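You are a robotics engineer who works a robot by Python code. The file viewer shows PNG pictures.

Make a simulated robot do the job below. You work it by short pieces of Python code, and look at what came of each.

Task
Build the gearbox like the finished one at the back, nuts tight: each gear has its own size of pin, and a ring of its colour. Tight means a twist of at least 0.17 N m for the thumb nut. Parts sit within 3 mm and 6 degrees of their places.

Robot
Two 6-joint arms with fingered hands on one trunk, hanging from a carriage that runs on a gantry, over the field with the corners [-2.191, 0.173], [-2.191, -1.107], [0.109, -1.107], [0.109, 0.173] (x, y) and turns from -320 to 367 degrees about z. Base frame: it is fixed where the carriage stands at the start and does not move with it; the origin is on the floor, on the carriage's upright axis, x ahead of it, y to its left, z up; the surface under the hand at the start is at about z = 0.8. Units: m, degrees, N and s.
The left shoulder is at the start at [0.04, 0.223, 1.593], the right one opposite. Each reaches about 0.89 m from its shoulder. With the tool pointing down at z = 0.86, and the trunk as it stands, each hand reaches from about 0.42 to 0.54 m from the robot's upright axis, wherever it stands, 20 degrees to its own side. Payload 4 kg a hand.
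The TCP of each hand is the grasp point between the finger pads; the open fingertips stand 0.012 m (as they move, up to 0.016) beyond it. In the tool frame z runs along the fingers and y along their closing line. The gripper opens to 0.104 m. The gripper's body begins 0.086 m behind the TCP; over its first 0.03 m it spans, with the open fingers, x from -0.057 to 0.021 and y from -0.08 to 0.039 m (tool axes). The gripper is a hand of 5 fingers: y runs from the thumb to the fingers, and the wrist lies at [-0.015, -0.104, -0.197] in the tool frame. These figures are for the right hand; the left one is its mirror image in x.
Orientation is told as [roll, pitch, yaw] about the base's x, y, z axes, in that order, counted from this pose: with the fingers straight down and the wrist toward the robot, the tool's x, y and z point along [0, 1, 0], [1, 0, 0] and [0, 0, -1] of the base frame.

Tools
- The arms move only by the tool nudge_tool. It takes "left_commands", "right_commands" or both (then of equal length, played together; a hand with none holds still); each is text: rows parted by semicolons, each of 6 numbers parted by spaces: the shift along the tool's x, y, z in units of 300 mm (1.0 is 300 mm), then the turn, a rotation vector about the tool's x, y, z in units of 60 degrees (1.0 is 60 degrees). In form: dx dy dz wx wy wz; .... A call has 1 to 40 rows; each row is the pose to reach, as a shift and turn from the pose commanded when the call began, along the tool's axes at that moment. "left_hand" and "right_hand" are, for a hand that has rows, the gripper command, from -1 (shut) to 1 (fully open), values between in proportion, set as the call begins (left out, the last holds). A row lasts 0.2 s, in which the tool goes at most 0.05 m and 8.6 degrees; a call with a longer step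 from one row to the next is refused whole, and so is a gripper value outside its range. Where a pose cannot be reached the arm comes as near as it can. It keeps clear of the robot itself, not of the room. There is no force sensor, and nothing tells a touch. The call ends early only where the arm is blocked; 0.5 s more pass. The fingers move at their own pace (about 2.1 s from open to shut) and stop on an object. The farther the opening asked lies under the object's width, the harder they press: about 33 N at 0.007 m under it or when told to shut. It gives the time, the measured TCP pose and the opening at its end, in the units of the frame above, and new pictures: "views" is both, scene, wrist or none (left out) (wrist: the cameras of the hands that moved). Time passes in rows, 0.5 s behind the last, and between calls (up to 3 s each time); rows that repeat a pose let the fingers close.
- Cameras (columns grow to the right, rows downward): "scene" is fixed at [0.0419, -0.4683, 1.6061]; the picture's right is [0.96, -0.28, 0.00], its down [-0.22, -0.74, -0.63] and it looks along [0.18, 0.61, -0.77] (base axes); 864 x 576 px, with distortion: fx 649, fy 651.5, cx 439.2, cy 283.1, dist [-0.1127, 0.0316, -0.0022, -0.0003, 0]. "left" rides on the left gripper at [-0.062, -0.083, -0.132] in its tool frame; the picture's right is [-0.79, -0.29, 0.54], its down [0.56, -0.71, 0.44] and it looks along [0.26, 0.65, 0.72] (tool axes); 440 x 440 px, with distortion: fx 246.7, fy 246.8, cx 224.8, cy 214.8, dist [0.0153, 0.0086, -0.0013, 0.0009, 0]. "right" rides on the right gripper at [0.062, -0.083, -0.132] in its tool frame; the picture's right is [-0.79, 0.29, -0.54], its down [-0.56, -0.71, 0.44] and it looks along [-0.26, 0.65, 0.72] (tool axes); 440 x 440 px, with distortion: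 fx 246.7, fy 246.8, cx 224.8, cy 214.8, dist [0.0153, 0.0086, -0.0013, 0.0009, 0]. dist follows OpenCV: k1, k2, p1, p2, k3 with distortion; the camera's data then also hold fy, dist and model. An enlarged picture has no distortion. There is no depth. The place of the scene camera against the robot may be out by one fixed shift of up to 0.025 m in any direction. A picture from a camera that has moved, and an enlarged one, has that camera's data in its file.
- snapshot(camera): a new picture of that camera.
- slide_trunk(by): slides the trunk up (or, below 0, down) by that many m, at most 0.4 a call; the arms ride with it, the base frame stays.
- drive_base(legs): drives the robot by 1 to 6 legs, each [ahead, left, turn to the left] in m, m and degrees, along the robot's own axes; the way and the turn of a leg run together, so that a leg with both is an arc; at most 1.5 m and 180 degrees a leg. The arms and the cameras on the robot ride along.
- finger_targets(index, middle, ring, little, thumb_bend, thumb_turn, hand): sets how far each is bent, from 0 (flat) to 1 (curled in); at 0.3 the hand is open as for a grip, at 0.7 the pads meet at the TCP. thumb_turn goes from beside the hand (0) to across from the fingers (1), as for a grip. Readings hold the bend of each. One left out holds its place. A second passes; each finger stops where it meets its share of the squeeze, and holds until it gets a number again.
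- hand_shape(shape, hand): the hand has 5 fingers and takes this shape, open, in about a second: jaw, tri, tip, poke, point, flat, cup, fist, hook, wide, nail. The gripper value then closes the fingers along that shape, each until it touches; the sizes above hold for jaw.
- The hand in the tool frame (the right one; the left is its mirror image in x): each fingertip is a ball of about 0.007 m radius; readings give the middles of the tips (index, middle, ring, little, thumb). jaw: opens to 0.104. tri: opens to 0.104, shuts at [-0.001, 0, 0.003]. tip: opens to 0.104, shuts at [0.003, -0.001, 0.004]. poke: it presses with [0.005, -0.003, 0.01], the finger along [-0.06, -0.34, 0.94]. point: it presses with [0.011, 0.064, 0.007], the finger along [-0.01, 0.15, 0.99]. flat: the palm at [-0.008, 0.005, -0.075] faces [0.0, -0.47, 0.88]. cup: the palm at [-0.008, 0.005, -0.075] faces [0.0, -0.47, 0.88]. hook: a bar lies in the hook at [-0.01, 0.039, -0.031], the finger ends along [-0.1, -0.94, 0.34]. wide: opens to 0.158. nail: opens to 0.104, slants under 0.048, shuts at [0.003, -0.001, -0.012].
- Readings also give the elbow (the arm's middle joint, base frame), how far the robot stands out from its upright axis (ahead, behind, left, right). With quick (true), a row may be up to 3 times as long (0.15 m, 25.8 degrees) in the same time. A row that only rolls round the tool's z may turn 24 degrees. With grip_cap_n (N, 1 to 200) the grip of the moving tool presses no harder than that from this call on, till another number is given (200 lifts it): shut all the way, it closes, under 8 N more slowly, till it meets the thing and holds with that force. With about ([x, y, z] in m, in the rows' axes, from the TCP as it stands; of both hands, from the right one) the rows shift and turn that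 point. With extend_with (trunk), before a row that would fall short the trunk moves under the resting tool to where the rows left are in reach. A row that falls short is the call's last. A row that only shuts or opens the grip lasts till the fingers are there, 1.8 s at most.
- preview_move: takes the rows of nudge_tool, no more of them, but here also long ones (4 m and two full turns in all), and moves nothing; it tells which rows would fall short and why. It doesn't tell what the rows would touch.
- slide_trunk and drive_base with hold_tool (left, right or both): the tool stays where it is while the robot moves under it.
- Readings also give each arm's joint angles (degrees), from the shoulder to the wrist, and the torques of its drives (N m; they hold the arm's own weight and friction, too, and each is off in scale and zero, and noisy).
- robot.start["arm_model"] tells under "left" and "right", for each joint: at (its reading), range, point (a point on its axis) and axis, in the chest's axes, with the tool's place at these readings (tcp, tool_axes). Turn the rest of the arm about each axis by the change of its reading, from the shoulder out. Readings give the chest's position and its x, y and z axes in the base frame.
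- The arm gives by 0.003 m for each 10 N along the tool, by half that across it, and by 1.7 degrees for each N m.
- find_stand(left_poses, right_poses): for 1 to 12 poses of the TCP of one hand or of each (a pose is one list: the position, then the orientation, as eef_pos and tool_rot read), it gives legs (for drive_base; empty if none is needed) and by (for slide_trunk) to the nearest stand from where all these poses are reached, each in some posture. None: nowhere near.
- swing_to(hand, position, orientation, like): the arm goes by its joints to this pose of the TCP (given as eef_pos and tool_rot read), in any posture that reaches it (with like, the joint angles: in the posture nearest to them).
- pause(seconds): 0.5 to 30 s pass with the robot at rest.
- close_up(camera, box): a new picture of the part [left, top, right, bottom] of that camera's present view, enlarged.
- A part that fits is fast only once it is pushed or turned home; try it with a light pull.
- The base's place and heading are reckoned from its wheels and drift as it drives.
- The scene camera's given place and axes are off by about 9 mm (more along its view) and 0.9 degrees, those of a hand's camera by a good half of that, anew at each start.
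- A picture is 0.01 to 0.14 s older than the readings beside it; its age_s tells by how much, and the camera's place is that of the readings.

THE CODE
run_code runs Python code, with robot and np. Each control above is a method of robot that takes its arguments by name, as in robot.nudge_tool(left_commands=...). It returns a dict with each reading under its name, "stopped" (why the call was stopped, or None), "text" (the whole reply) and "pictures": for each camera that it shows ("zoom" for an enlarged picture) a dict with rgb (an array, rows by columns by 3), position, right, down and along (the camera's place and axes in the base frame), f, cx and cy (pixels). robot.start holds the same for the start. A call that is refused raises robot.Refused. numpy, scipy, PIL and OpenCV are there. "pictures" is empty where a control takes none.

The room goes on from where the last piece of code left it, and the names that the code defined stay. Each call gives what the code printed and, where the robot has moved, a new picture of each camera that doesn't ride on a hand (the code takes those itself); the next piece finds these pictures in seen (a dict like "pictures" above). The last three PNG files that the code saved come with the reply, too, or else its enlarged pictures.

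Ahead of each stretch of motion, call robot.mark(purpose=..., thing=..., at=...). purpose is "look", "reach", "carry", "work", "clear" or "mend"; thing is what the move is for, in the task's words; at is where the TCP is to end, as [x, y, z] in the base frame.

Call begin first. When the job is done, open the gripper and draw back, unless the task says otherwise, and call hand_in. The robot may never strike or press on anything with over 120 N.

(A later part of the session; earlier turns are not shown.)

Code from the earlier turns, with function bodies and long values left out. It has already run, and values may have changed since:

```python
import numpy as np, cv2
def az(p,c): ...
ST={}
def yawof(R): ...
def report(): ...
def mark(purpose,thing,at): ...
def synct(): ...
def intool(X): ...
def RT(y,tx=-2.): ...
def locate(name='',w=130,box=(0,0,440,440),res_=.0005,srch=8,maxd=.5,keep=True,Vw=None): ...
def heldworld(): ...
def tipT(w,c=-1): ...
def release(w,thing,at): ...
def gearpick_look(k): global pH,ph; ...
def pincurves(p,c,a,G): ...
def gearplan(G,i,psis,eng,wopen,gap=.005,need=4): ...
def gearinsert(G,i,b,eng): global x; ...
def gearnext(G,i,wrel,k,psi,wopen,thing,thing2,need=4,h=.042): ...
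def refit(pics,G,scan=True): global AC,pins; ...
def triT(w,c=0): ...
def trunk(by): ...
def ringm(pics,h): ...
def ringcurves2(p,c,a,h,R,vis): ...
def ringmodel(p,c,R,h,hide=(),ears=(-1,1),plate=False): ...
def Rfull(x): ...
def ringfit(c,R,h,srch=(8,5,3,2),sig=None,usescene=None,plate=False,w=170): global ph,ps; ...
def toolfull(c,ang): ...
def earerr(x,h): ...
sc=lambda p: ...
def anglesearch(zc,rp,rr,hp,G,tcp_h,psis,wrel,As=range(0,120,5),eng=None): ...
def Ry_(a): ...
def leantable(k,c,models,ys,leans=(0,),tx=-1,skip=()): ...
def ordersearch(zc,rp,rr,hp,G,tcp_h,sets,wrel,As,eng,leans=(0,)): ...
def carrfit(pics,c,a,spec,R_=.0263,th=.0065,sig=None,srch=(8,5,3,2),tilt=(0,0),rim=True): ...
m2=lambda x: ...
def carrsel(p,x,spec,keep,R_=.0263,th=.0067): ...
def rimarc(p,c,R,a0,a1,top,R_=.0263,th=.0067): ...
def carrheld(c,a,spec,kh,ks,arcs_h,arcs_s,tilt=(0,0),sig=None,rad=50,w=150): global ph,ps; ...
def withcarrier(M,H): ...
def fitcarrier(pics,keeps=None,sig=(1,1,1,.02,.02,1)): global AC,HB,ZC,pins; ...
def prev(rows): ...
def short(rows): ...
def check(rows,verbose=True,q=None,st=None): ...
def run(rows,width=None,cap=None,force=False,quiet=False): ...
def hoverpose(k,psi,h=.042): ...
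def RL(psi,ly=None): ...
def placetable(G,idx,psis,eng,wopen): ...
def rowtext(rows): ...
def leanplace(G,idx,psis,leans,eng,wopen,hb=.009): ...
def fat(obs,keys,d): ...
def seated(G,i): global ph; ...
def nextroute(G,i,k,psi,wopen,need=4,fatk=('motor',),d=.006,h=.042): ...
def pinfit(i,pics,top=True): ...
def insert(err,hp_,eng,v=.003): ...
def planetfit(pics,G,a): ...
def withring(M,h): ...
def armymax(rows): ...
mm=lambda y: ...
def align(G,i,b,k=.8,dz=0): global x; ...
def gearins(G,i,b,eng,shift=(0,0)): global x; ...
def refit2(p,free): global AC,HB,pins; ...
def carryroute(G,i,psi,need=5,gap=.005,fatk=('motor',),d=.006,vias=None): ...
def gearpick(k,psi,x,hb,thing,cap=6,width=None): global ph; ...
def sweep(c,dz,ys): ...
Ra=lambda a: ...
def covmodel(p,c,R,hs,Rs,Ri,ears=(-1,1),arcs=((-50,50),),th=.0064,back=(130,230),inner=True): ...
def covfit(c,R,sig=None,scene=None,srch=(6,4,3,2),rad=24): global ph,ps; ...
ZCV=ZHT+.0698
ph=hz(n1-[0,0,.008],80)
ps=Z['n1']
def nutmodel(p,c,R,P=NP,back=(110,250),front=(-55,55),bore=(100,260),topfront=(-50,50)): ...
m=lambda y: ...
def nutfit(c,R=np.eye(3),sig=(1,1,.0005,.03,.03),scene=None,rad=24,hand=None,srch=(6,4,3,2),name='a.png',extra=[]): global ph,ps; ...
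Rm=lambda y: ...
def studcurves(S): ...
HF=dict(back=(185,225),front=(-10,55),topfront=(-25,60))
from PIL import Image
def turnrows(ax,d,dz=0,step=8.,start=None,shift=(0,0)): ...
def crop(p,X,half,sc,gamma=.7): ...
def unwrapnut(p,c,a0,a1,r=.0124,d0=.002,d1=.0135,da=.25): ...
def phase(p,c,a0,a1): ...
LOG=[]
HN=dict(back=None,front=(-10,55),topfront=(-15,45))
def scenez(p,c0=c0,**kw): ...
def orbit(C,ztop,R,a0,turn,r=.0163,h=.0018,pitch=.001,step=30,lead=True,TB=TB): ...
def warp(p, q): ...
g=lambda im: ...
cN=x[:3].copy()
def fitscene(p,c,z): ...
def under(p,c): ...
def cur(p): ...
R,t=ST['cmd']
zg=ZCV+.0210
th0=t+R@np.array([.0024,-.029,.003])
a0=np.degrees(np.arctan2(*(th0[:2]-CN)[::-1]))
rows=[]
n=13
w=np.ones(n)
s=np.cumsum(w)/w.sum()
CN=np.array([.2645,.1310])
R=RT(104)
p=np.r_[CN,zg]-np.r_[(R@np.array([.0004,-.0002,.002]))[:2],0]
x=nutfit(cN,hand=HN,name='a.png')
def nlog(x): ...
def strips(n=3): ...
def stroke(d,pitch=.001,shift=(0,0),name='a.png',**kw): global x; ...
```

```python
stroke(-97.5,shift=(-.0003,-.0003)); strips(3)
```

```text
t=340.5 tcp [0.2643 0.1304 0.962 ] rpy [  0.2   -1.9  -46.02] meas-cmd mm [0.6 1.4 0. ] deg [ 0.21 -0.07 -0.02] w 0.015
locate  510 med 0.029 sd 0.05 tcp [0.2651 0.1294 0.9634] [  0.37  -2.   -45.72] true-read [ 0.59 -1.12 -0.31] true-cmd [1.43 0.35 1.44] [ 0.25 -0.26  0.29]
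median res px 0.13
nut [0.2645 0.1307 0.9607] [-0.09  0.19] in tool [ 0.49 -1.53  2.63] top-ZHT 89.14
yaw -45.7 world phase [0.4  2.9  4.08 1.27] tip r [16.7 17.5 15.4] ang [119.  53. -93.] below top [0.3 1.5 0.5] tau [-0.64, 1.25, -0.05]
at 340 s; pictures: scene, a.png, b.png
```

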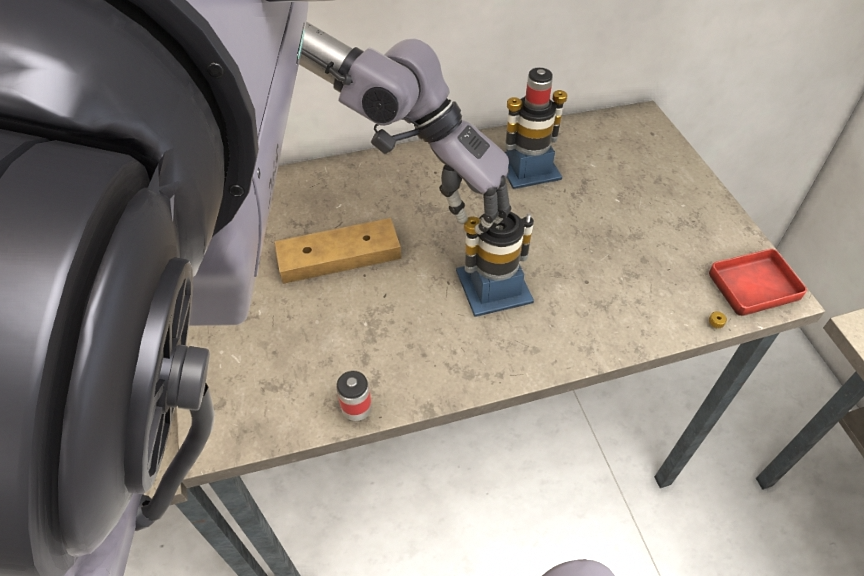

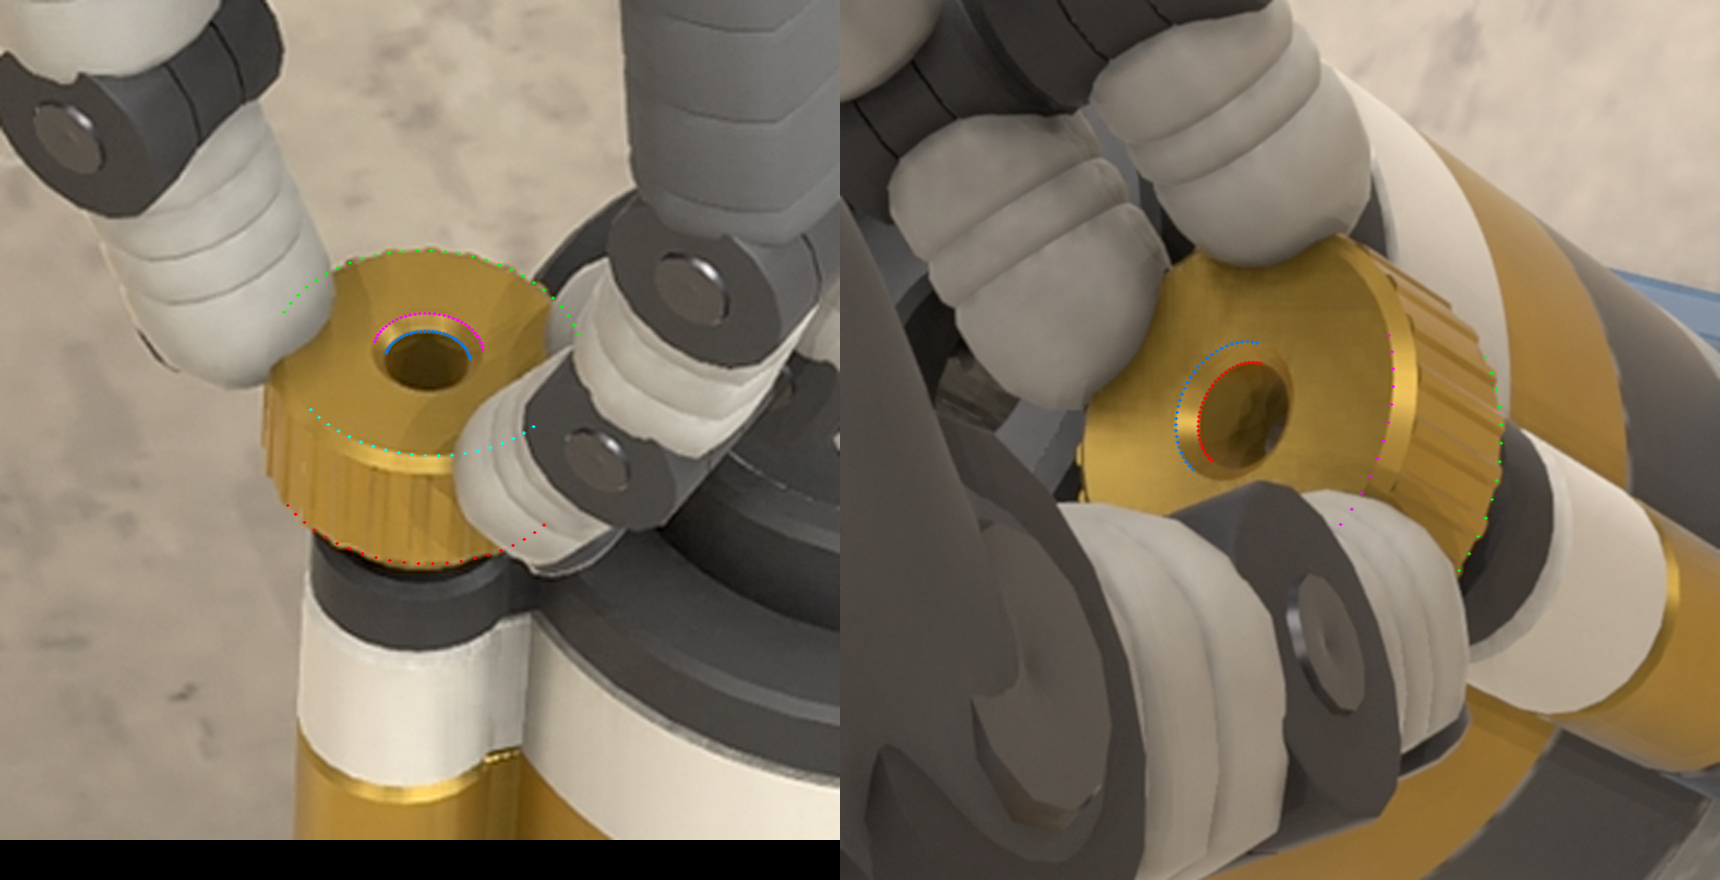

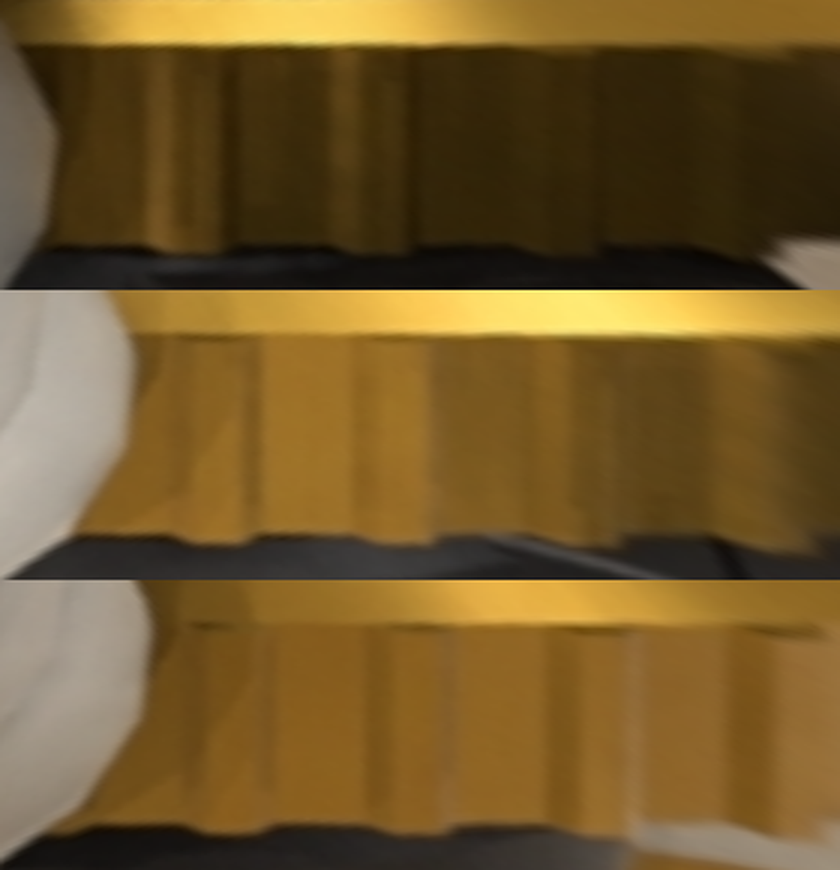

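```python
stroke(-97.5,pitch=.003,shift=(0,-.0003)); strips(3)
```

```text
t=343.7 tcp [0.264  0.1313 0.9631] rpy [   0.1    -2.2  -143.42] meas-cmd mm [2.3 1.7 1.9] deg [-0.2   0.1   0.08] w 0.017
locate  739 med 0.029 sd 0.04 tcp [0.2636 0.1301 0.9637] [   0.21   -2.2  -143.46] true-read [ 0.6  -2.32 -0.32] true-cmd [1.94 0.44 2.49] [-0.29  0.03  0.04]
median res px 0.19
nut [0.2644 0.1306 0.9604] [ 0.08 -0.43] in tool [ 0.03 -1.1   3.17] top-ZHT 88.84
yaw -143.5 world phase [6.78 3.35 3.21 2.16] tip r [17.3 17.4 15.8] ang [113.  51. -91.] below top [-0.5  0.9 -0.1] tau [0.48, 0.22, -0.17]
at 344 s; pictures: scene, a.png, b.png
```

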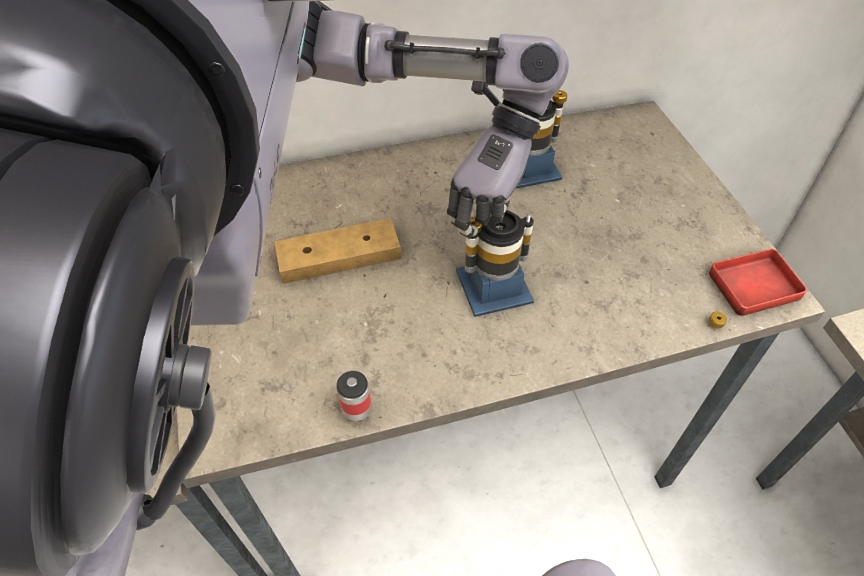

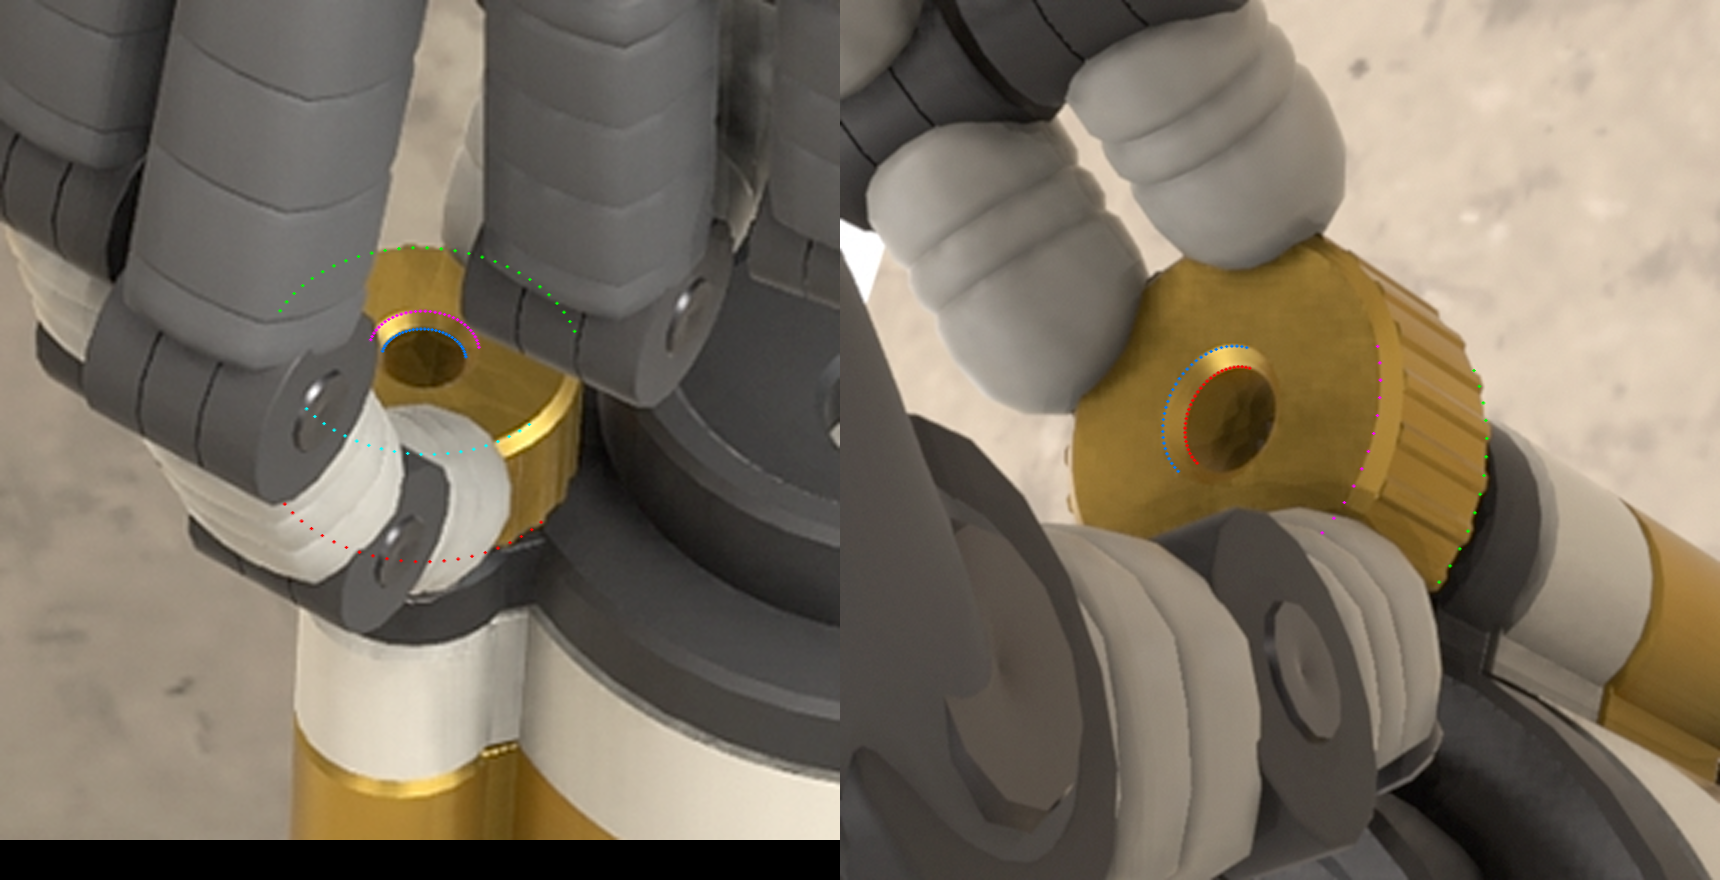

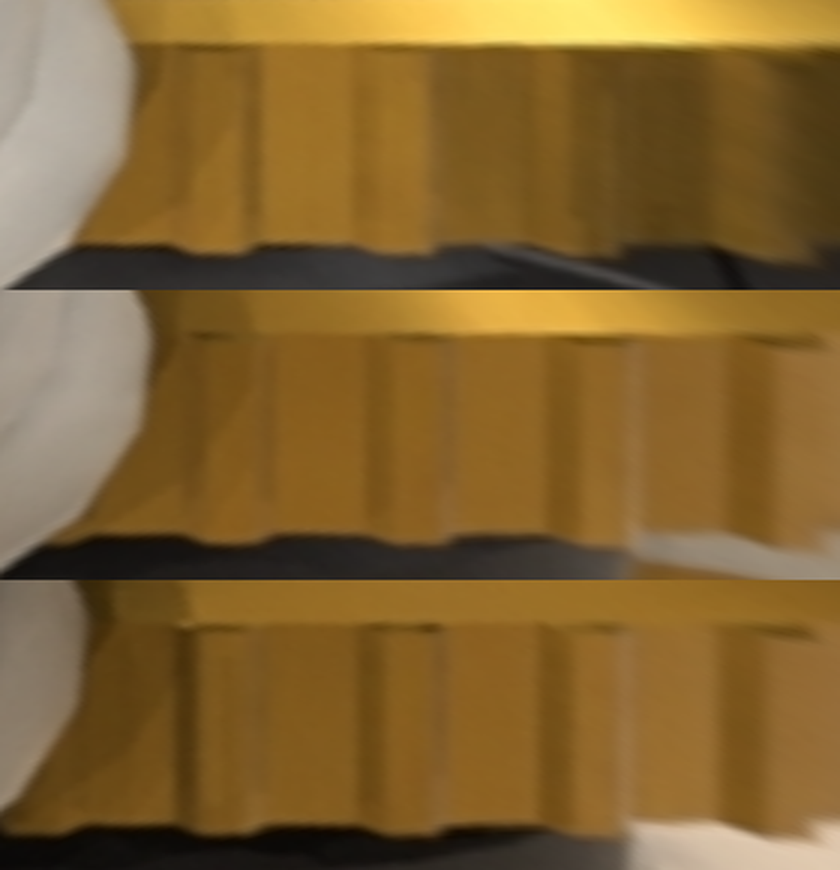

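```python
def rewind(CN,y1,zg,lift=.006,width=.040,dz0=None):
    R,t=ST['cmd']; off=ST['true'][1]-t; y0=yawof(R)
    t0=t+[0,0,max(0,off[2])]; mid=np.r_[CN,zg+lift]; Rg=RT(y1); pg=np.r_[CN,zg]-np.r_[(Rg@np.array([.0004,-.0004,.002]))[:2],0]
    n=int(np.ceil((y1-y0)/8.3))+2; w=np.ones(n); w[[0,-1]]=.3; w[[1,-2]]=.7; s=np.cumsum(w)/w.sum()
    rows=[(R,t0),(R,t0+[0,0,.001])]
    for i,u in enumerate(s):
        p=t0+(pg-t0)*u; p[2]=min(t0[2]+.001+.002*(i+1),zg+lift,zg+.0018*(n-1-i)); rows.append((RT(y0+(y1-y0)*u),p))
    mark('reach','thumb nut',pg); run(rows,width=width,cap=200,quiet=True); report(); locate('',keep=False)
CN=x[:2].copy()+[0,.0002]; zg=ZCV+.0205
rewind(CN,104,zg)
x=nutfit(x[:3],hand=HF,name='a.png'); nlog(x)
```

```text
t=350.9 tcp [0.266  0.1317 0.9624] rpy [ -0.1   -2.   104.28] meas-cmd mm [1.3 0.4 0.5] deg [ 0.02 -0.1   0.27] w 0.04
locate  725 med 0.024 sd 0.04 tcp [0.2647 0.1311 0.9626] [  0.1   -2.12 103.9 ] true-read [-1.21 -2.01 -0.49] true-cmd [ 0.05 -0.13  0.68] [ 0.09  0.12 -0.1 ]
median res px 0.19
nut [0.2644 0.1308 0.9605] [-0.04 -0.25] in tool [ 0.4  -0.32  2.04] top-ZHT 88.93
yaw 103.9 world phase [14.53  2.07  0.15  1.18] tip r [28.9 29.8 27.7] ang [105.  72. -91.] below top [2.8 1.7 1.2] tau [-1.55, -0.33, -0.08]
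at 351 s; pictures: scene, a.png
```

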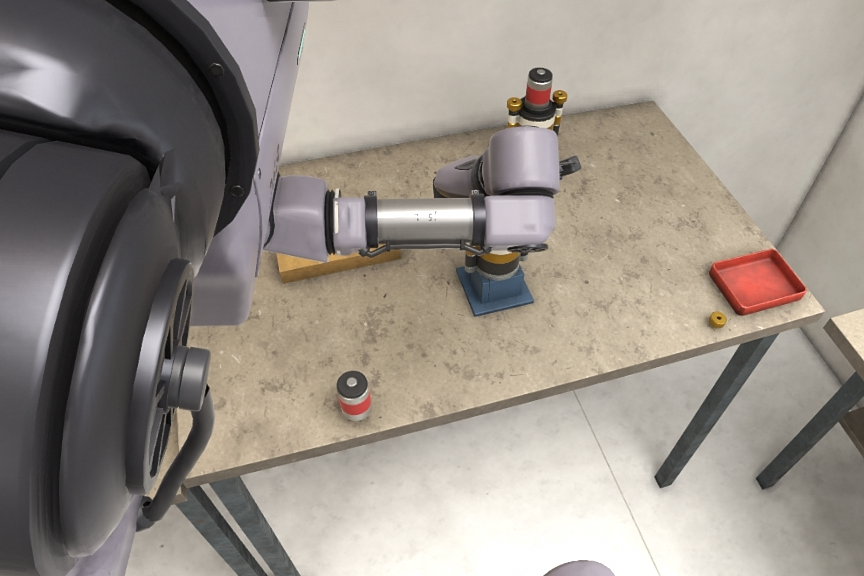

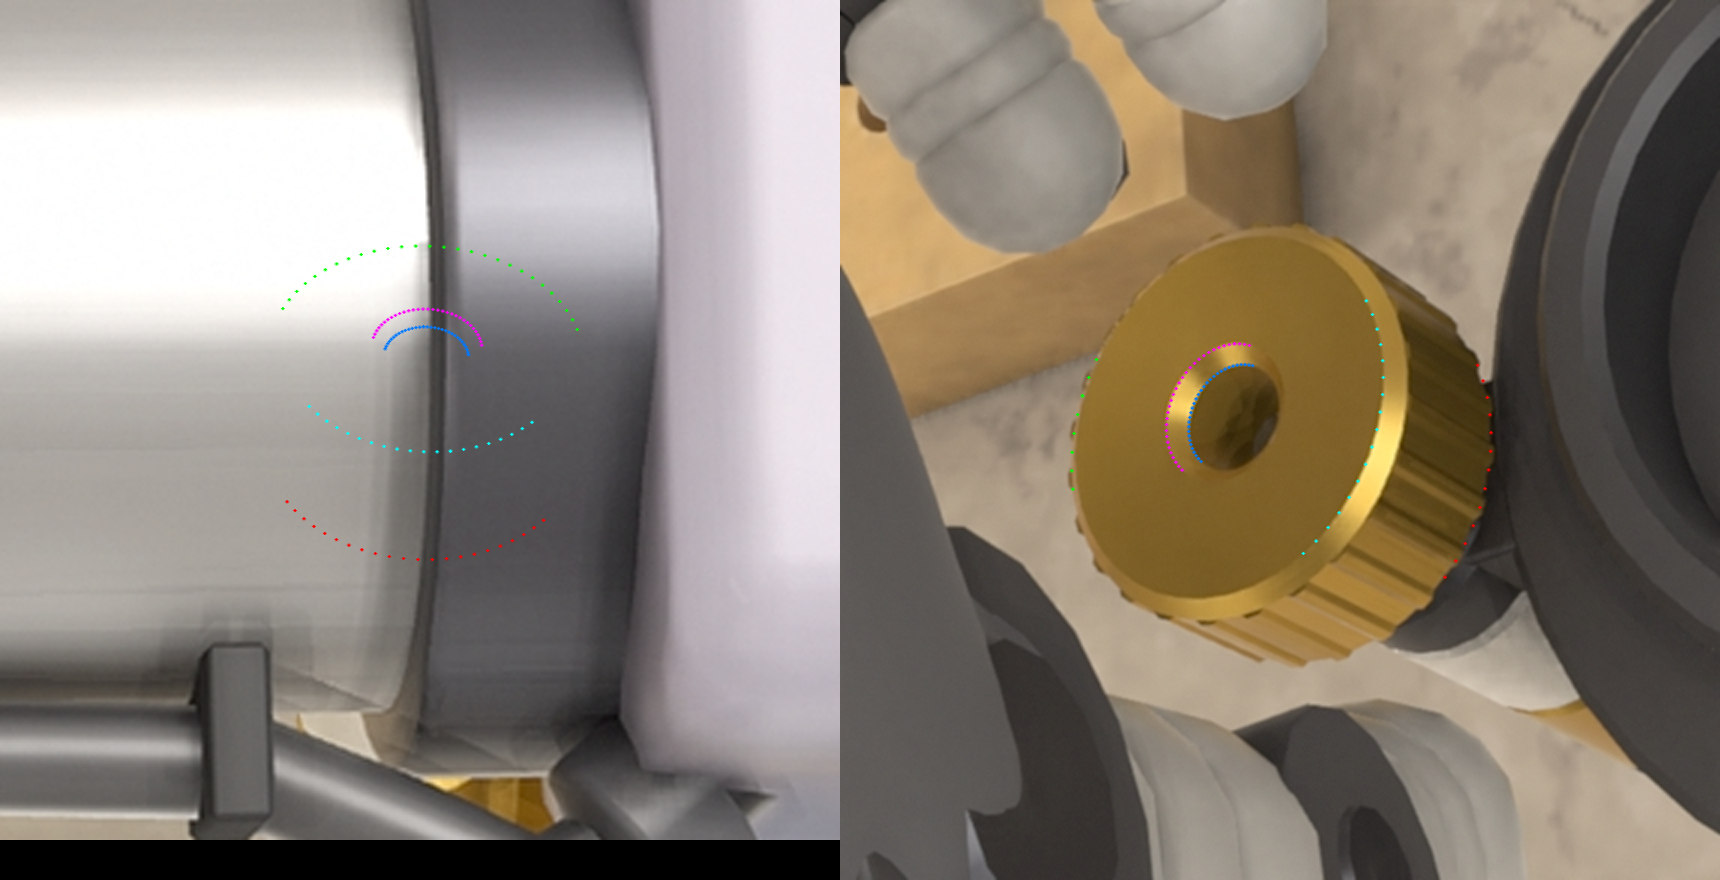

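```python
R,t=ST['cmd']; p=t-[0,0,.0012]
mark('reach','thumb nut',p); run([(R,p)]*4,width=0,cap=20,quiet=True)
locate('',keep=False); x=nutfit(x[:3],hand=HN,name=None); nlog(x)
stroke(-127.5,pitch=.001,shift=(-.0003,-.0002)); strips(2)
```

```text
locate  761 med 0.029 sd 0.03 tcp [0.2648 0.132  0.9617] [  0.04  -2.14 104.07] true-read [-0.16  0.88  1.68] true-cmd [0.12 0.78 1.04] [0.13 0.07 0.08]
median res px 0.16
nut [0.2644 0.1308 0.9606] [-0.13 -0.23] in tool [ 0.66 -1.14  1.15] top-ZHT 88.95
yaw 104.1 world phase [14.56  1.87  0.1   1.12] tip r [17.6 18.1 15.2] ang [115.  60. -94.] below top [2.8 3.1 1.8] tau [-1.79, -0.31, -0.03]
t=356.1 tcp [0.2652 0.1286 0.9587] rpy [  0.1   -2.   -23.72] meas-cmd mm [ 0.4 -0.2 -1.6] deg [ 0.09 -0.04 -0.22] w 0.0124
locate  697 med 0.032 sd 0.04 tcp [0.265  0.129  0.9607] [  0.16  -1.93 -23.32] true-read [ 0.45 -0.18  1.42] true-cmd [0.22 0.26 0.33] [ 0.17 -0.    0.18]
median res px 0.11
nut [0.2646 0.1308 0.9603] [0.01 0.34] in tool [ 1.47 -1.04  0.3 ] top-ZHT 88.74
yaw -23.3 world phase [12.21  4.21  0.35  2.39] tip r [13.2 16.4 13.4] ang [125.  58. -96.] below top [2.1 4.  2.6] tau [-1.0, 1.5, 0.0]
at 356 s; pictures: scene, a.png, b.png
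```

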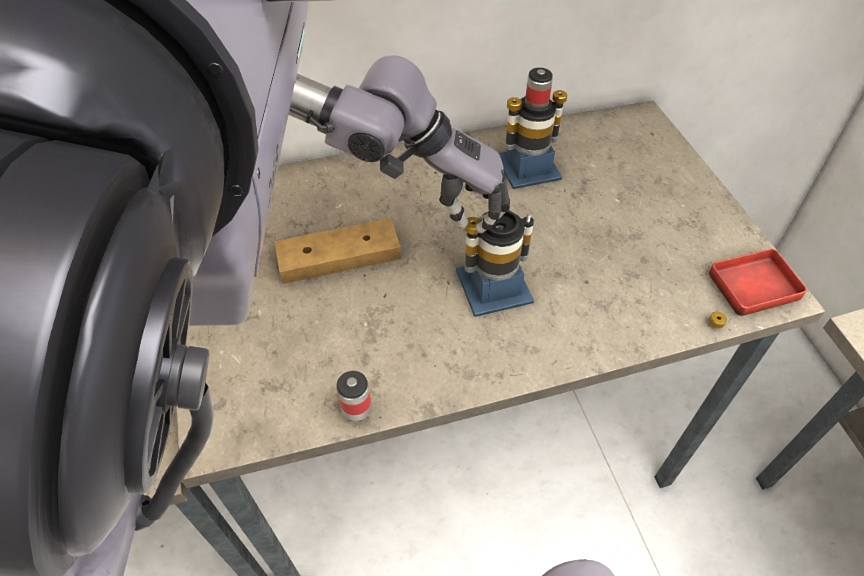

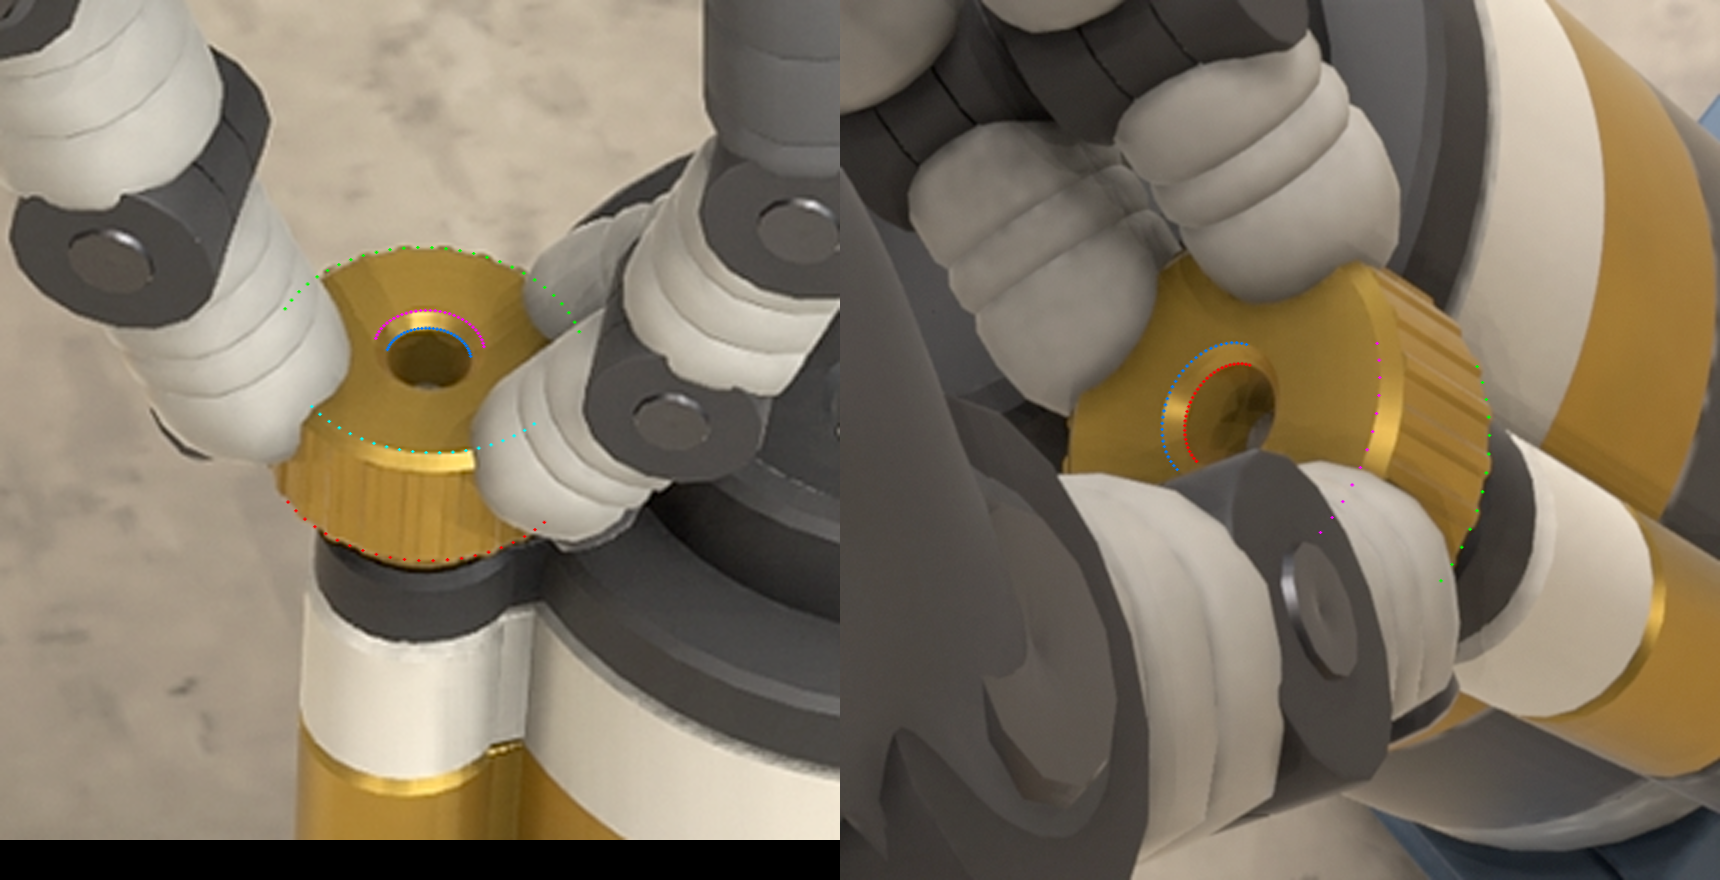

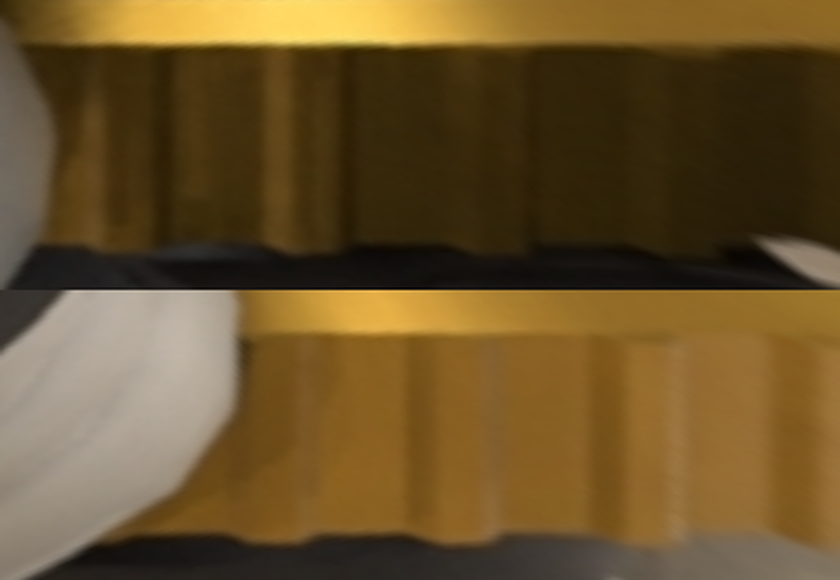

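```python
stroke(-52.5,pitch=-.003); strips(3); print(ST['rd']['left_joint torques'])
```

```text
t=358.3 tcp [0.2647 0.1312 0.9634] rpy [ -0.1   -1.7  -76.02] meas-cmd mm [1.5 2.  2.6] deg [ 0.27  0.17 -0.03] w 0.0097
locate  613 med 0.035 sd 0.05 tcp [0.2639 0.1296 0.9637] [  0.15  -1.59 -76.05] true-read [ 0.52 -0.77 -0.11] true-cmd [0.73 0.48 2.94] [ 0.43 -0.05 -0.05]
median res px 0.10
nut [0.2651 0.1306 0.9597] [-0.26  0.15] in tool [ 1.38 -0.73  3.96] top-ZHT 88.15
yaw -76.1 world phase [7.73 2.99 3.76 1.92] tip r [12.9 15.2 11.2] ang [ 125.   59. -102.] below top [-1.6  1.4 -1.3] tau [-0.4, 1.01, -0.25]
[1.41, 7.98, -0.41, 3.62, -0.4, 1.01, -0.25]
at 358 s; pictures: scene, a.png, b.png
```

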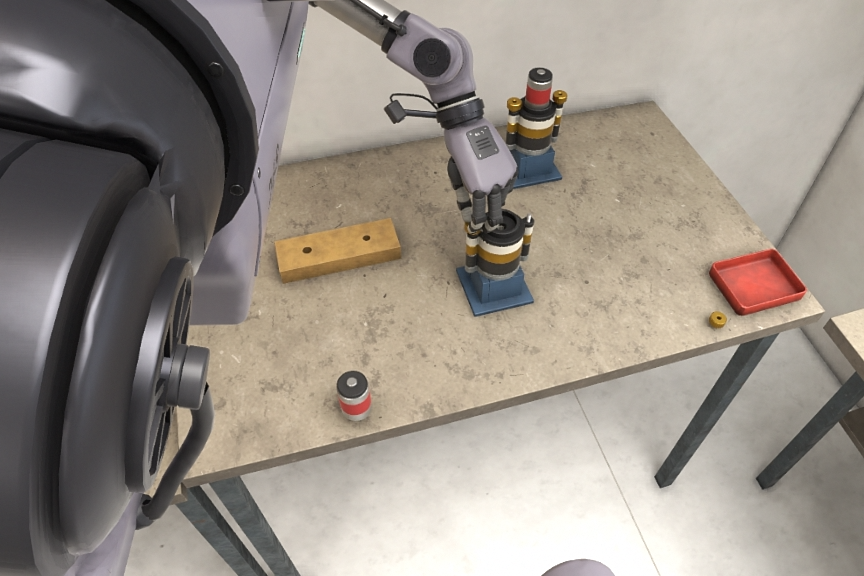

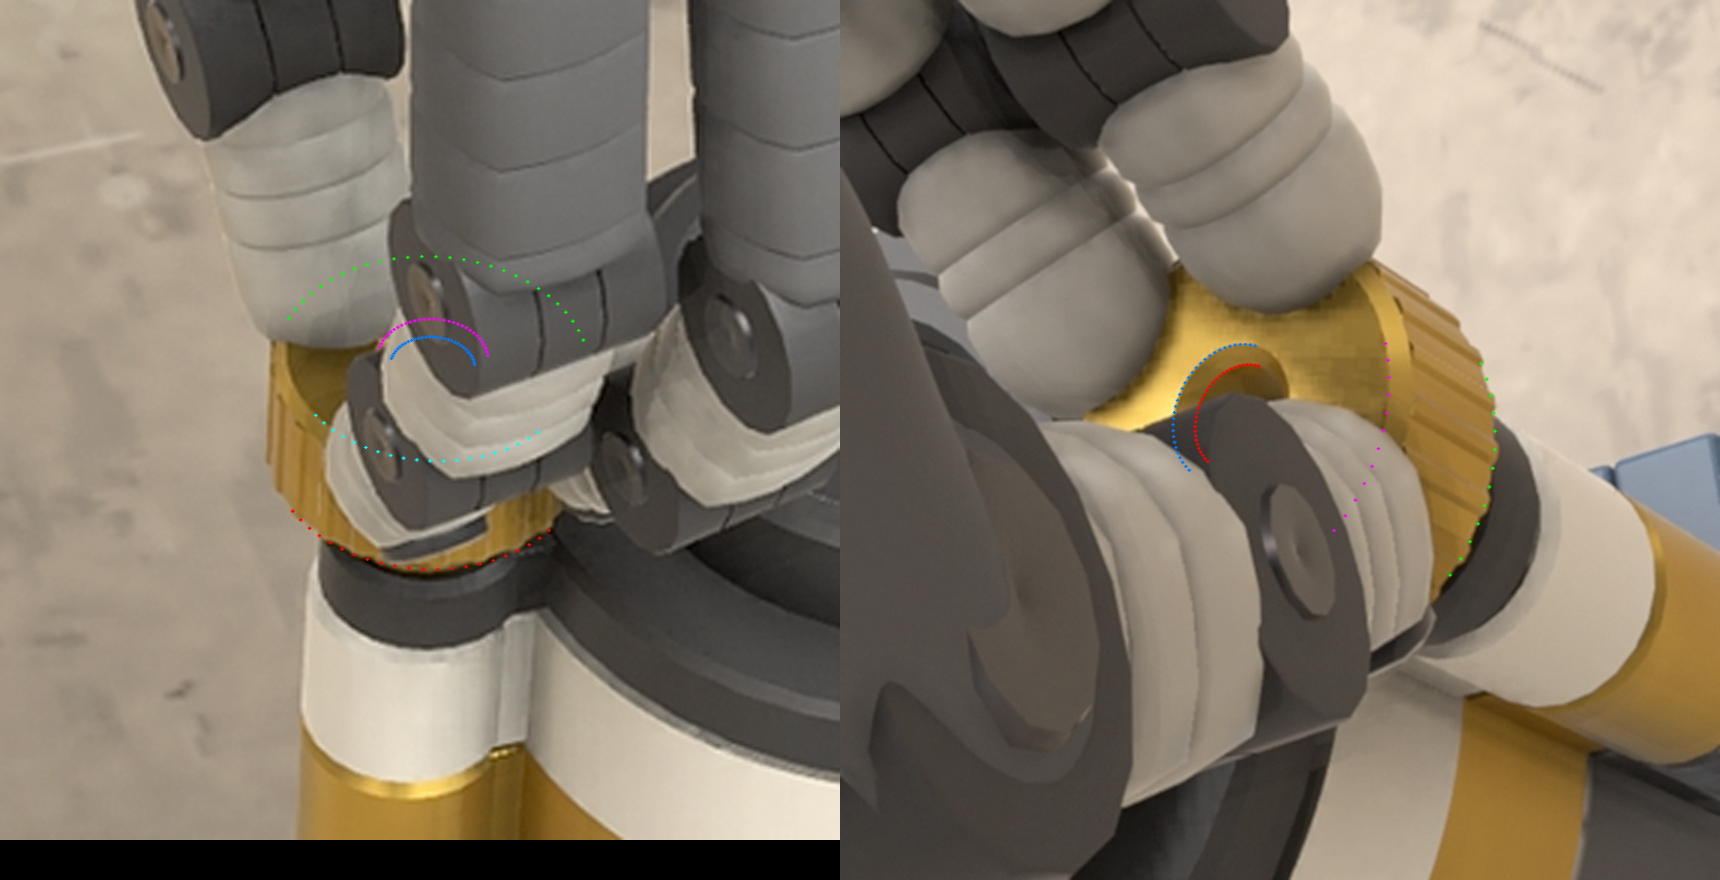

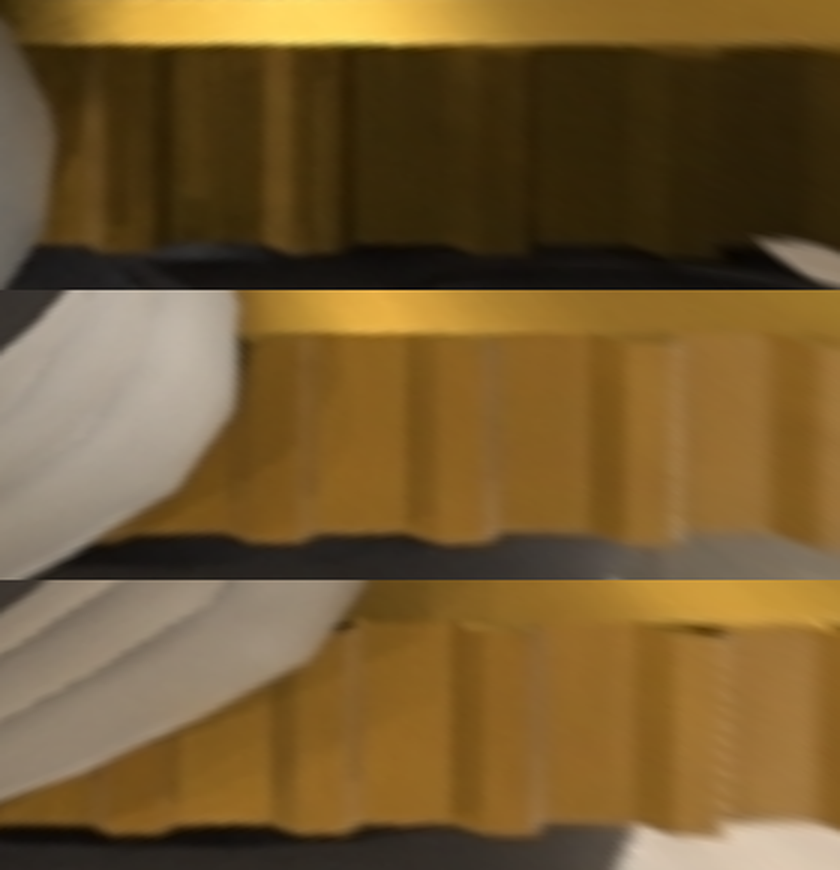

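```python
R,t=ST['cmd']; off=ST['true'][1]-t; CN=np.array([.2647,.1307])
p=np.r_[CN-(R@np.array([.0004,-.0004,0]))[:2]-off[:2]*.7,.9584]
mark('reach','thumb nut',p)
run([(R,t+[0,0,.001]),(R,t+[0,0,.001]),(R,(t+p)/2),(R,p)],width=.030,cap=200,quiet=True); report()
locate('',keep=False); x=nutfit(np.r_[CN,.9599],hand=HF,name='a.png'); nlog(x); print(ST['rd']['left_joint torques'])
```

```text
t=359.5 tcp [0.2652 0.1288 0.958 ] rpy [ -0.1   -2.1  -75.92] meas-cmd mm [ 1.3 -1.1 -0.4] deg [-0.12  0.07  0.07] w 0.0306
locate  581 med 0.031 sd 0.05 tcp [0.2655 0.1285 0.9592] [ -0.01  -2.08 -76.01] true-read [-0.7  -0.53 -0.92] true-cmd [ 1.65 -1.37  0.79] [-0.08 -0.   -0.01]
median res px 0.12
nut [0.2651 0.1307 0.9599] [-0.22  0.21] in tool [ 0.07 -2.19 -0.76] top-ZHT 88.27
yaw -76.0 world phase [7.3  2.67 3.15 1.92] tip r [26.9 26.3 21.9] ang [108.  68. -91.] below top [5.2 4.6 3.5] tau [-0.41, 0.3, -0.04]
[0.07, 8.9, -0.39, 4.01, -0.41, 0.3, -0.04]
at 359 s; pictures: scene, a.png
```

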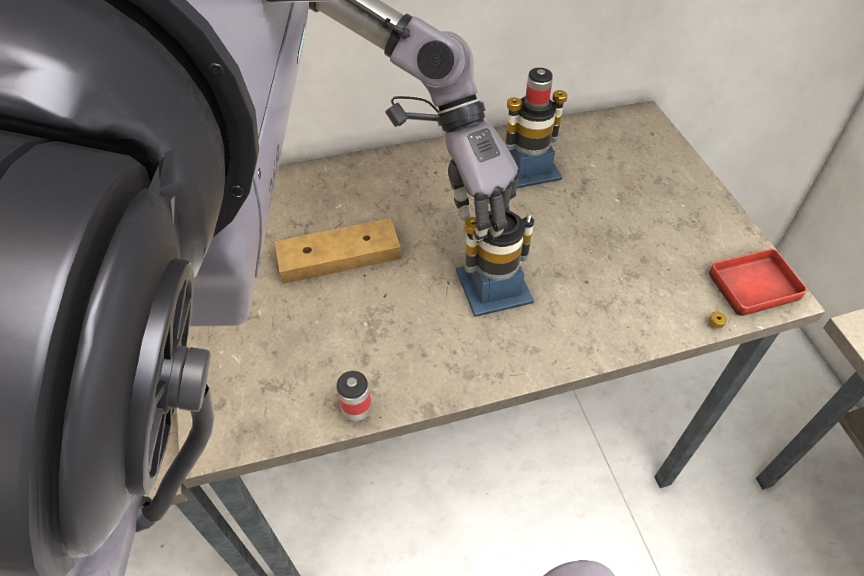

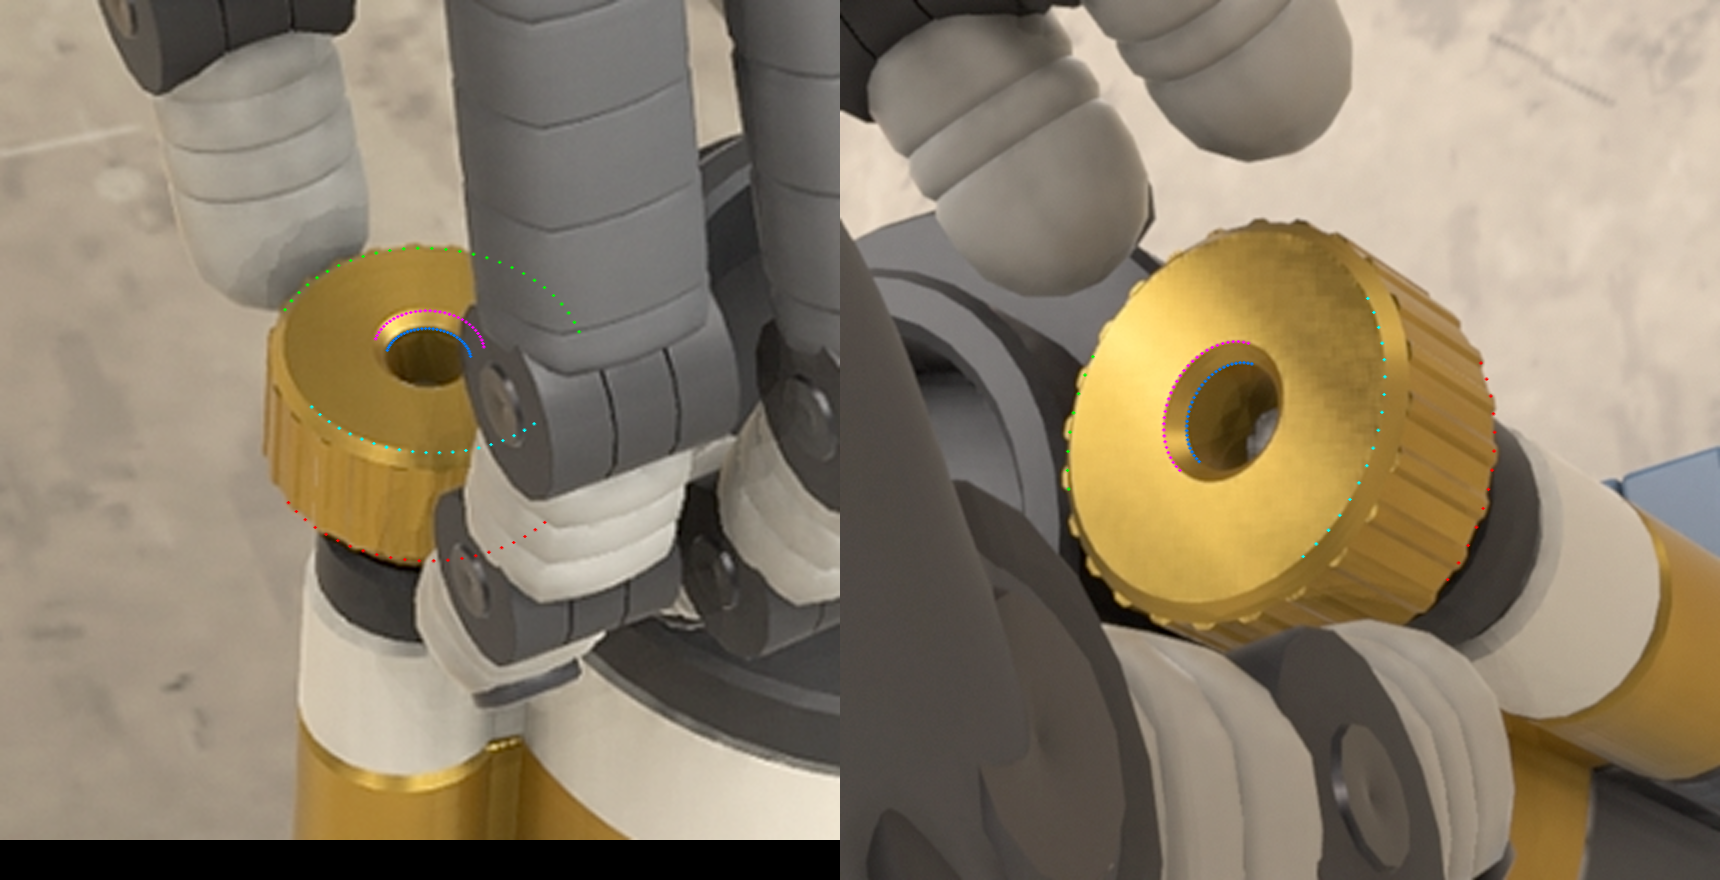

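```python
synct(); R,t=ST['cmd']; p=np.r_[x[:2]-(R@np.array([.0004,-.0004,0]))[:2],.9574]
mark('reach','thumb nut',p); run([(R,p)]*4,width=0,cap=25,quiet=True)
locate('',keep=False); x=nutfit(x[:3],hand=HN,name=None); nlog(x); print(ST['rd']['left_joint torques'])
stroke(-22.5,pitch=0); strips(3); print(ST['rd']['left_joint torques'],ST['rd']['left_fingertips'])
```

```text
locate  587 med 0.032 sd 0.04 tcp [0.2647 0.1313 0.9569] [ -0.12  -1.94 -75.99] true-read [ 0.34 -0.71  0.28] true-cmd [-0.05  1.08 -0.51] [0.11 0.13 0.02]
median res px 0.12
nut [0.2651 0.1306 0.96  ] [-0.13  0.36] in tool [ 0.14  0.87 -3.04] top-ZHT 88.35
yaw -76.0 world phase [5.54 2.75 1.14 1.98] tip r [17.2 16.9 17.4] ang [117.  54. -90.] below top [7.6 5.6 5.7] tau [-0.14, 0.76, -0.12]
[0.96, 8.63, -0.41, 5.0, -0.14, 0.76, -0.12]
t=362.6 tcp [0.265  0.1325 0.9567] rpy [ -0.3   -2.1  -98.52] meas-cmd mm [-0.1  2.2 -0.7] deg [ 0.02  0.29 -0.02] w 0.015
locate  392 med 0.046 sd 0.08 tcp [0.265  0.1313 0.9569] [ -0.09  -1.83 -97.43] true-read [-0.13 -1.04  0.34] true-cmd [-0.07  1.03 -0.47] [0.26 0.04 1.08]
median res px 0.14
nut [0.2652 0.1305 0.9597] [-0.04 -0.07] in tool [ 0.31  0.87 -2.78] top-ZHT 88.14
yaw -97.4 world phase [13.72  3.34  1.63  2.19] tip r [16.3 16.8 15.8] ang [117.  54. -88.] below top [6.5 5.4 5.6] tau [0.7, 0.5, -0.04]
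[2.23, 9.12, -0.44, 5.64, 0.7, 0.5, -0.04] [[-0.0071, 0.0154, 0.0037], [0.0101, 0.0145, 0.0026], [0.0268, -0.0036, -0.0661], [0.0434, -0.0077, -0.0708], [0.0009, -0.0149, 0.0028]]
at 363 s; pictures: scene, a.png, b.png
```

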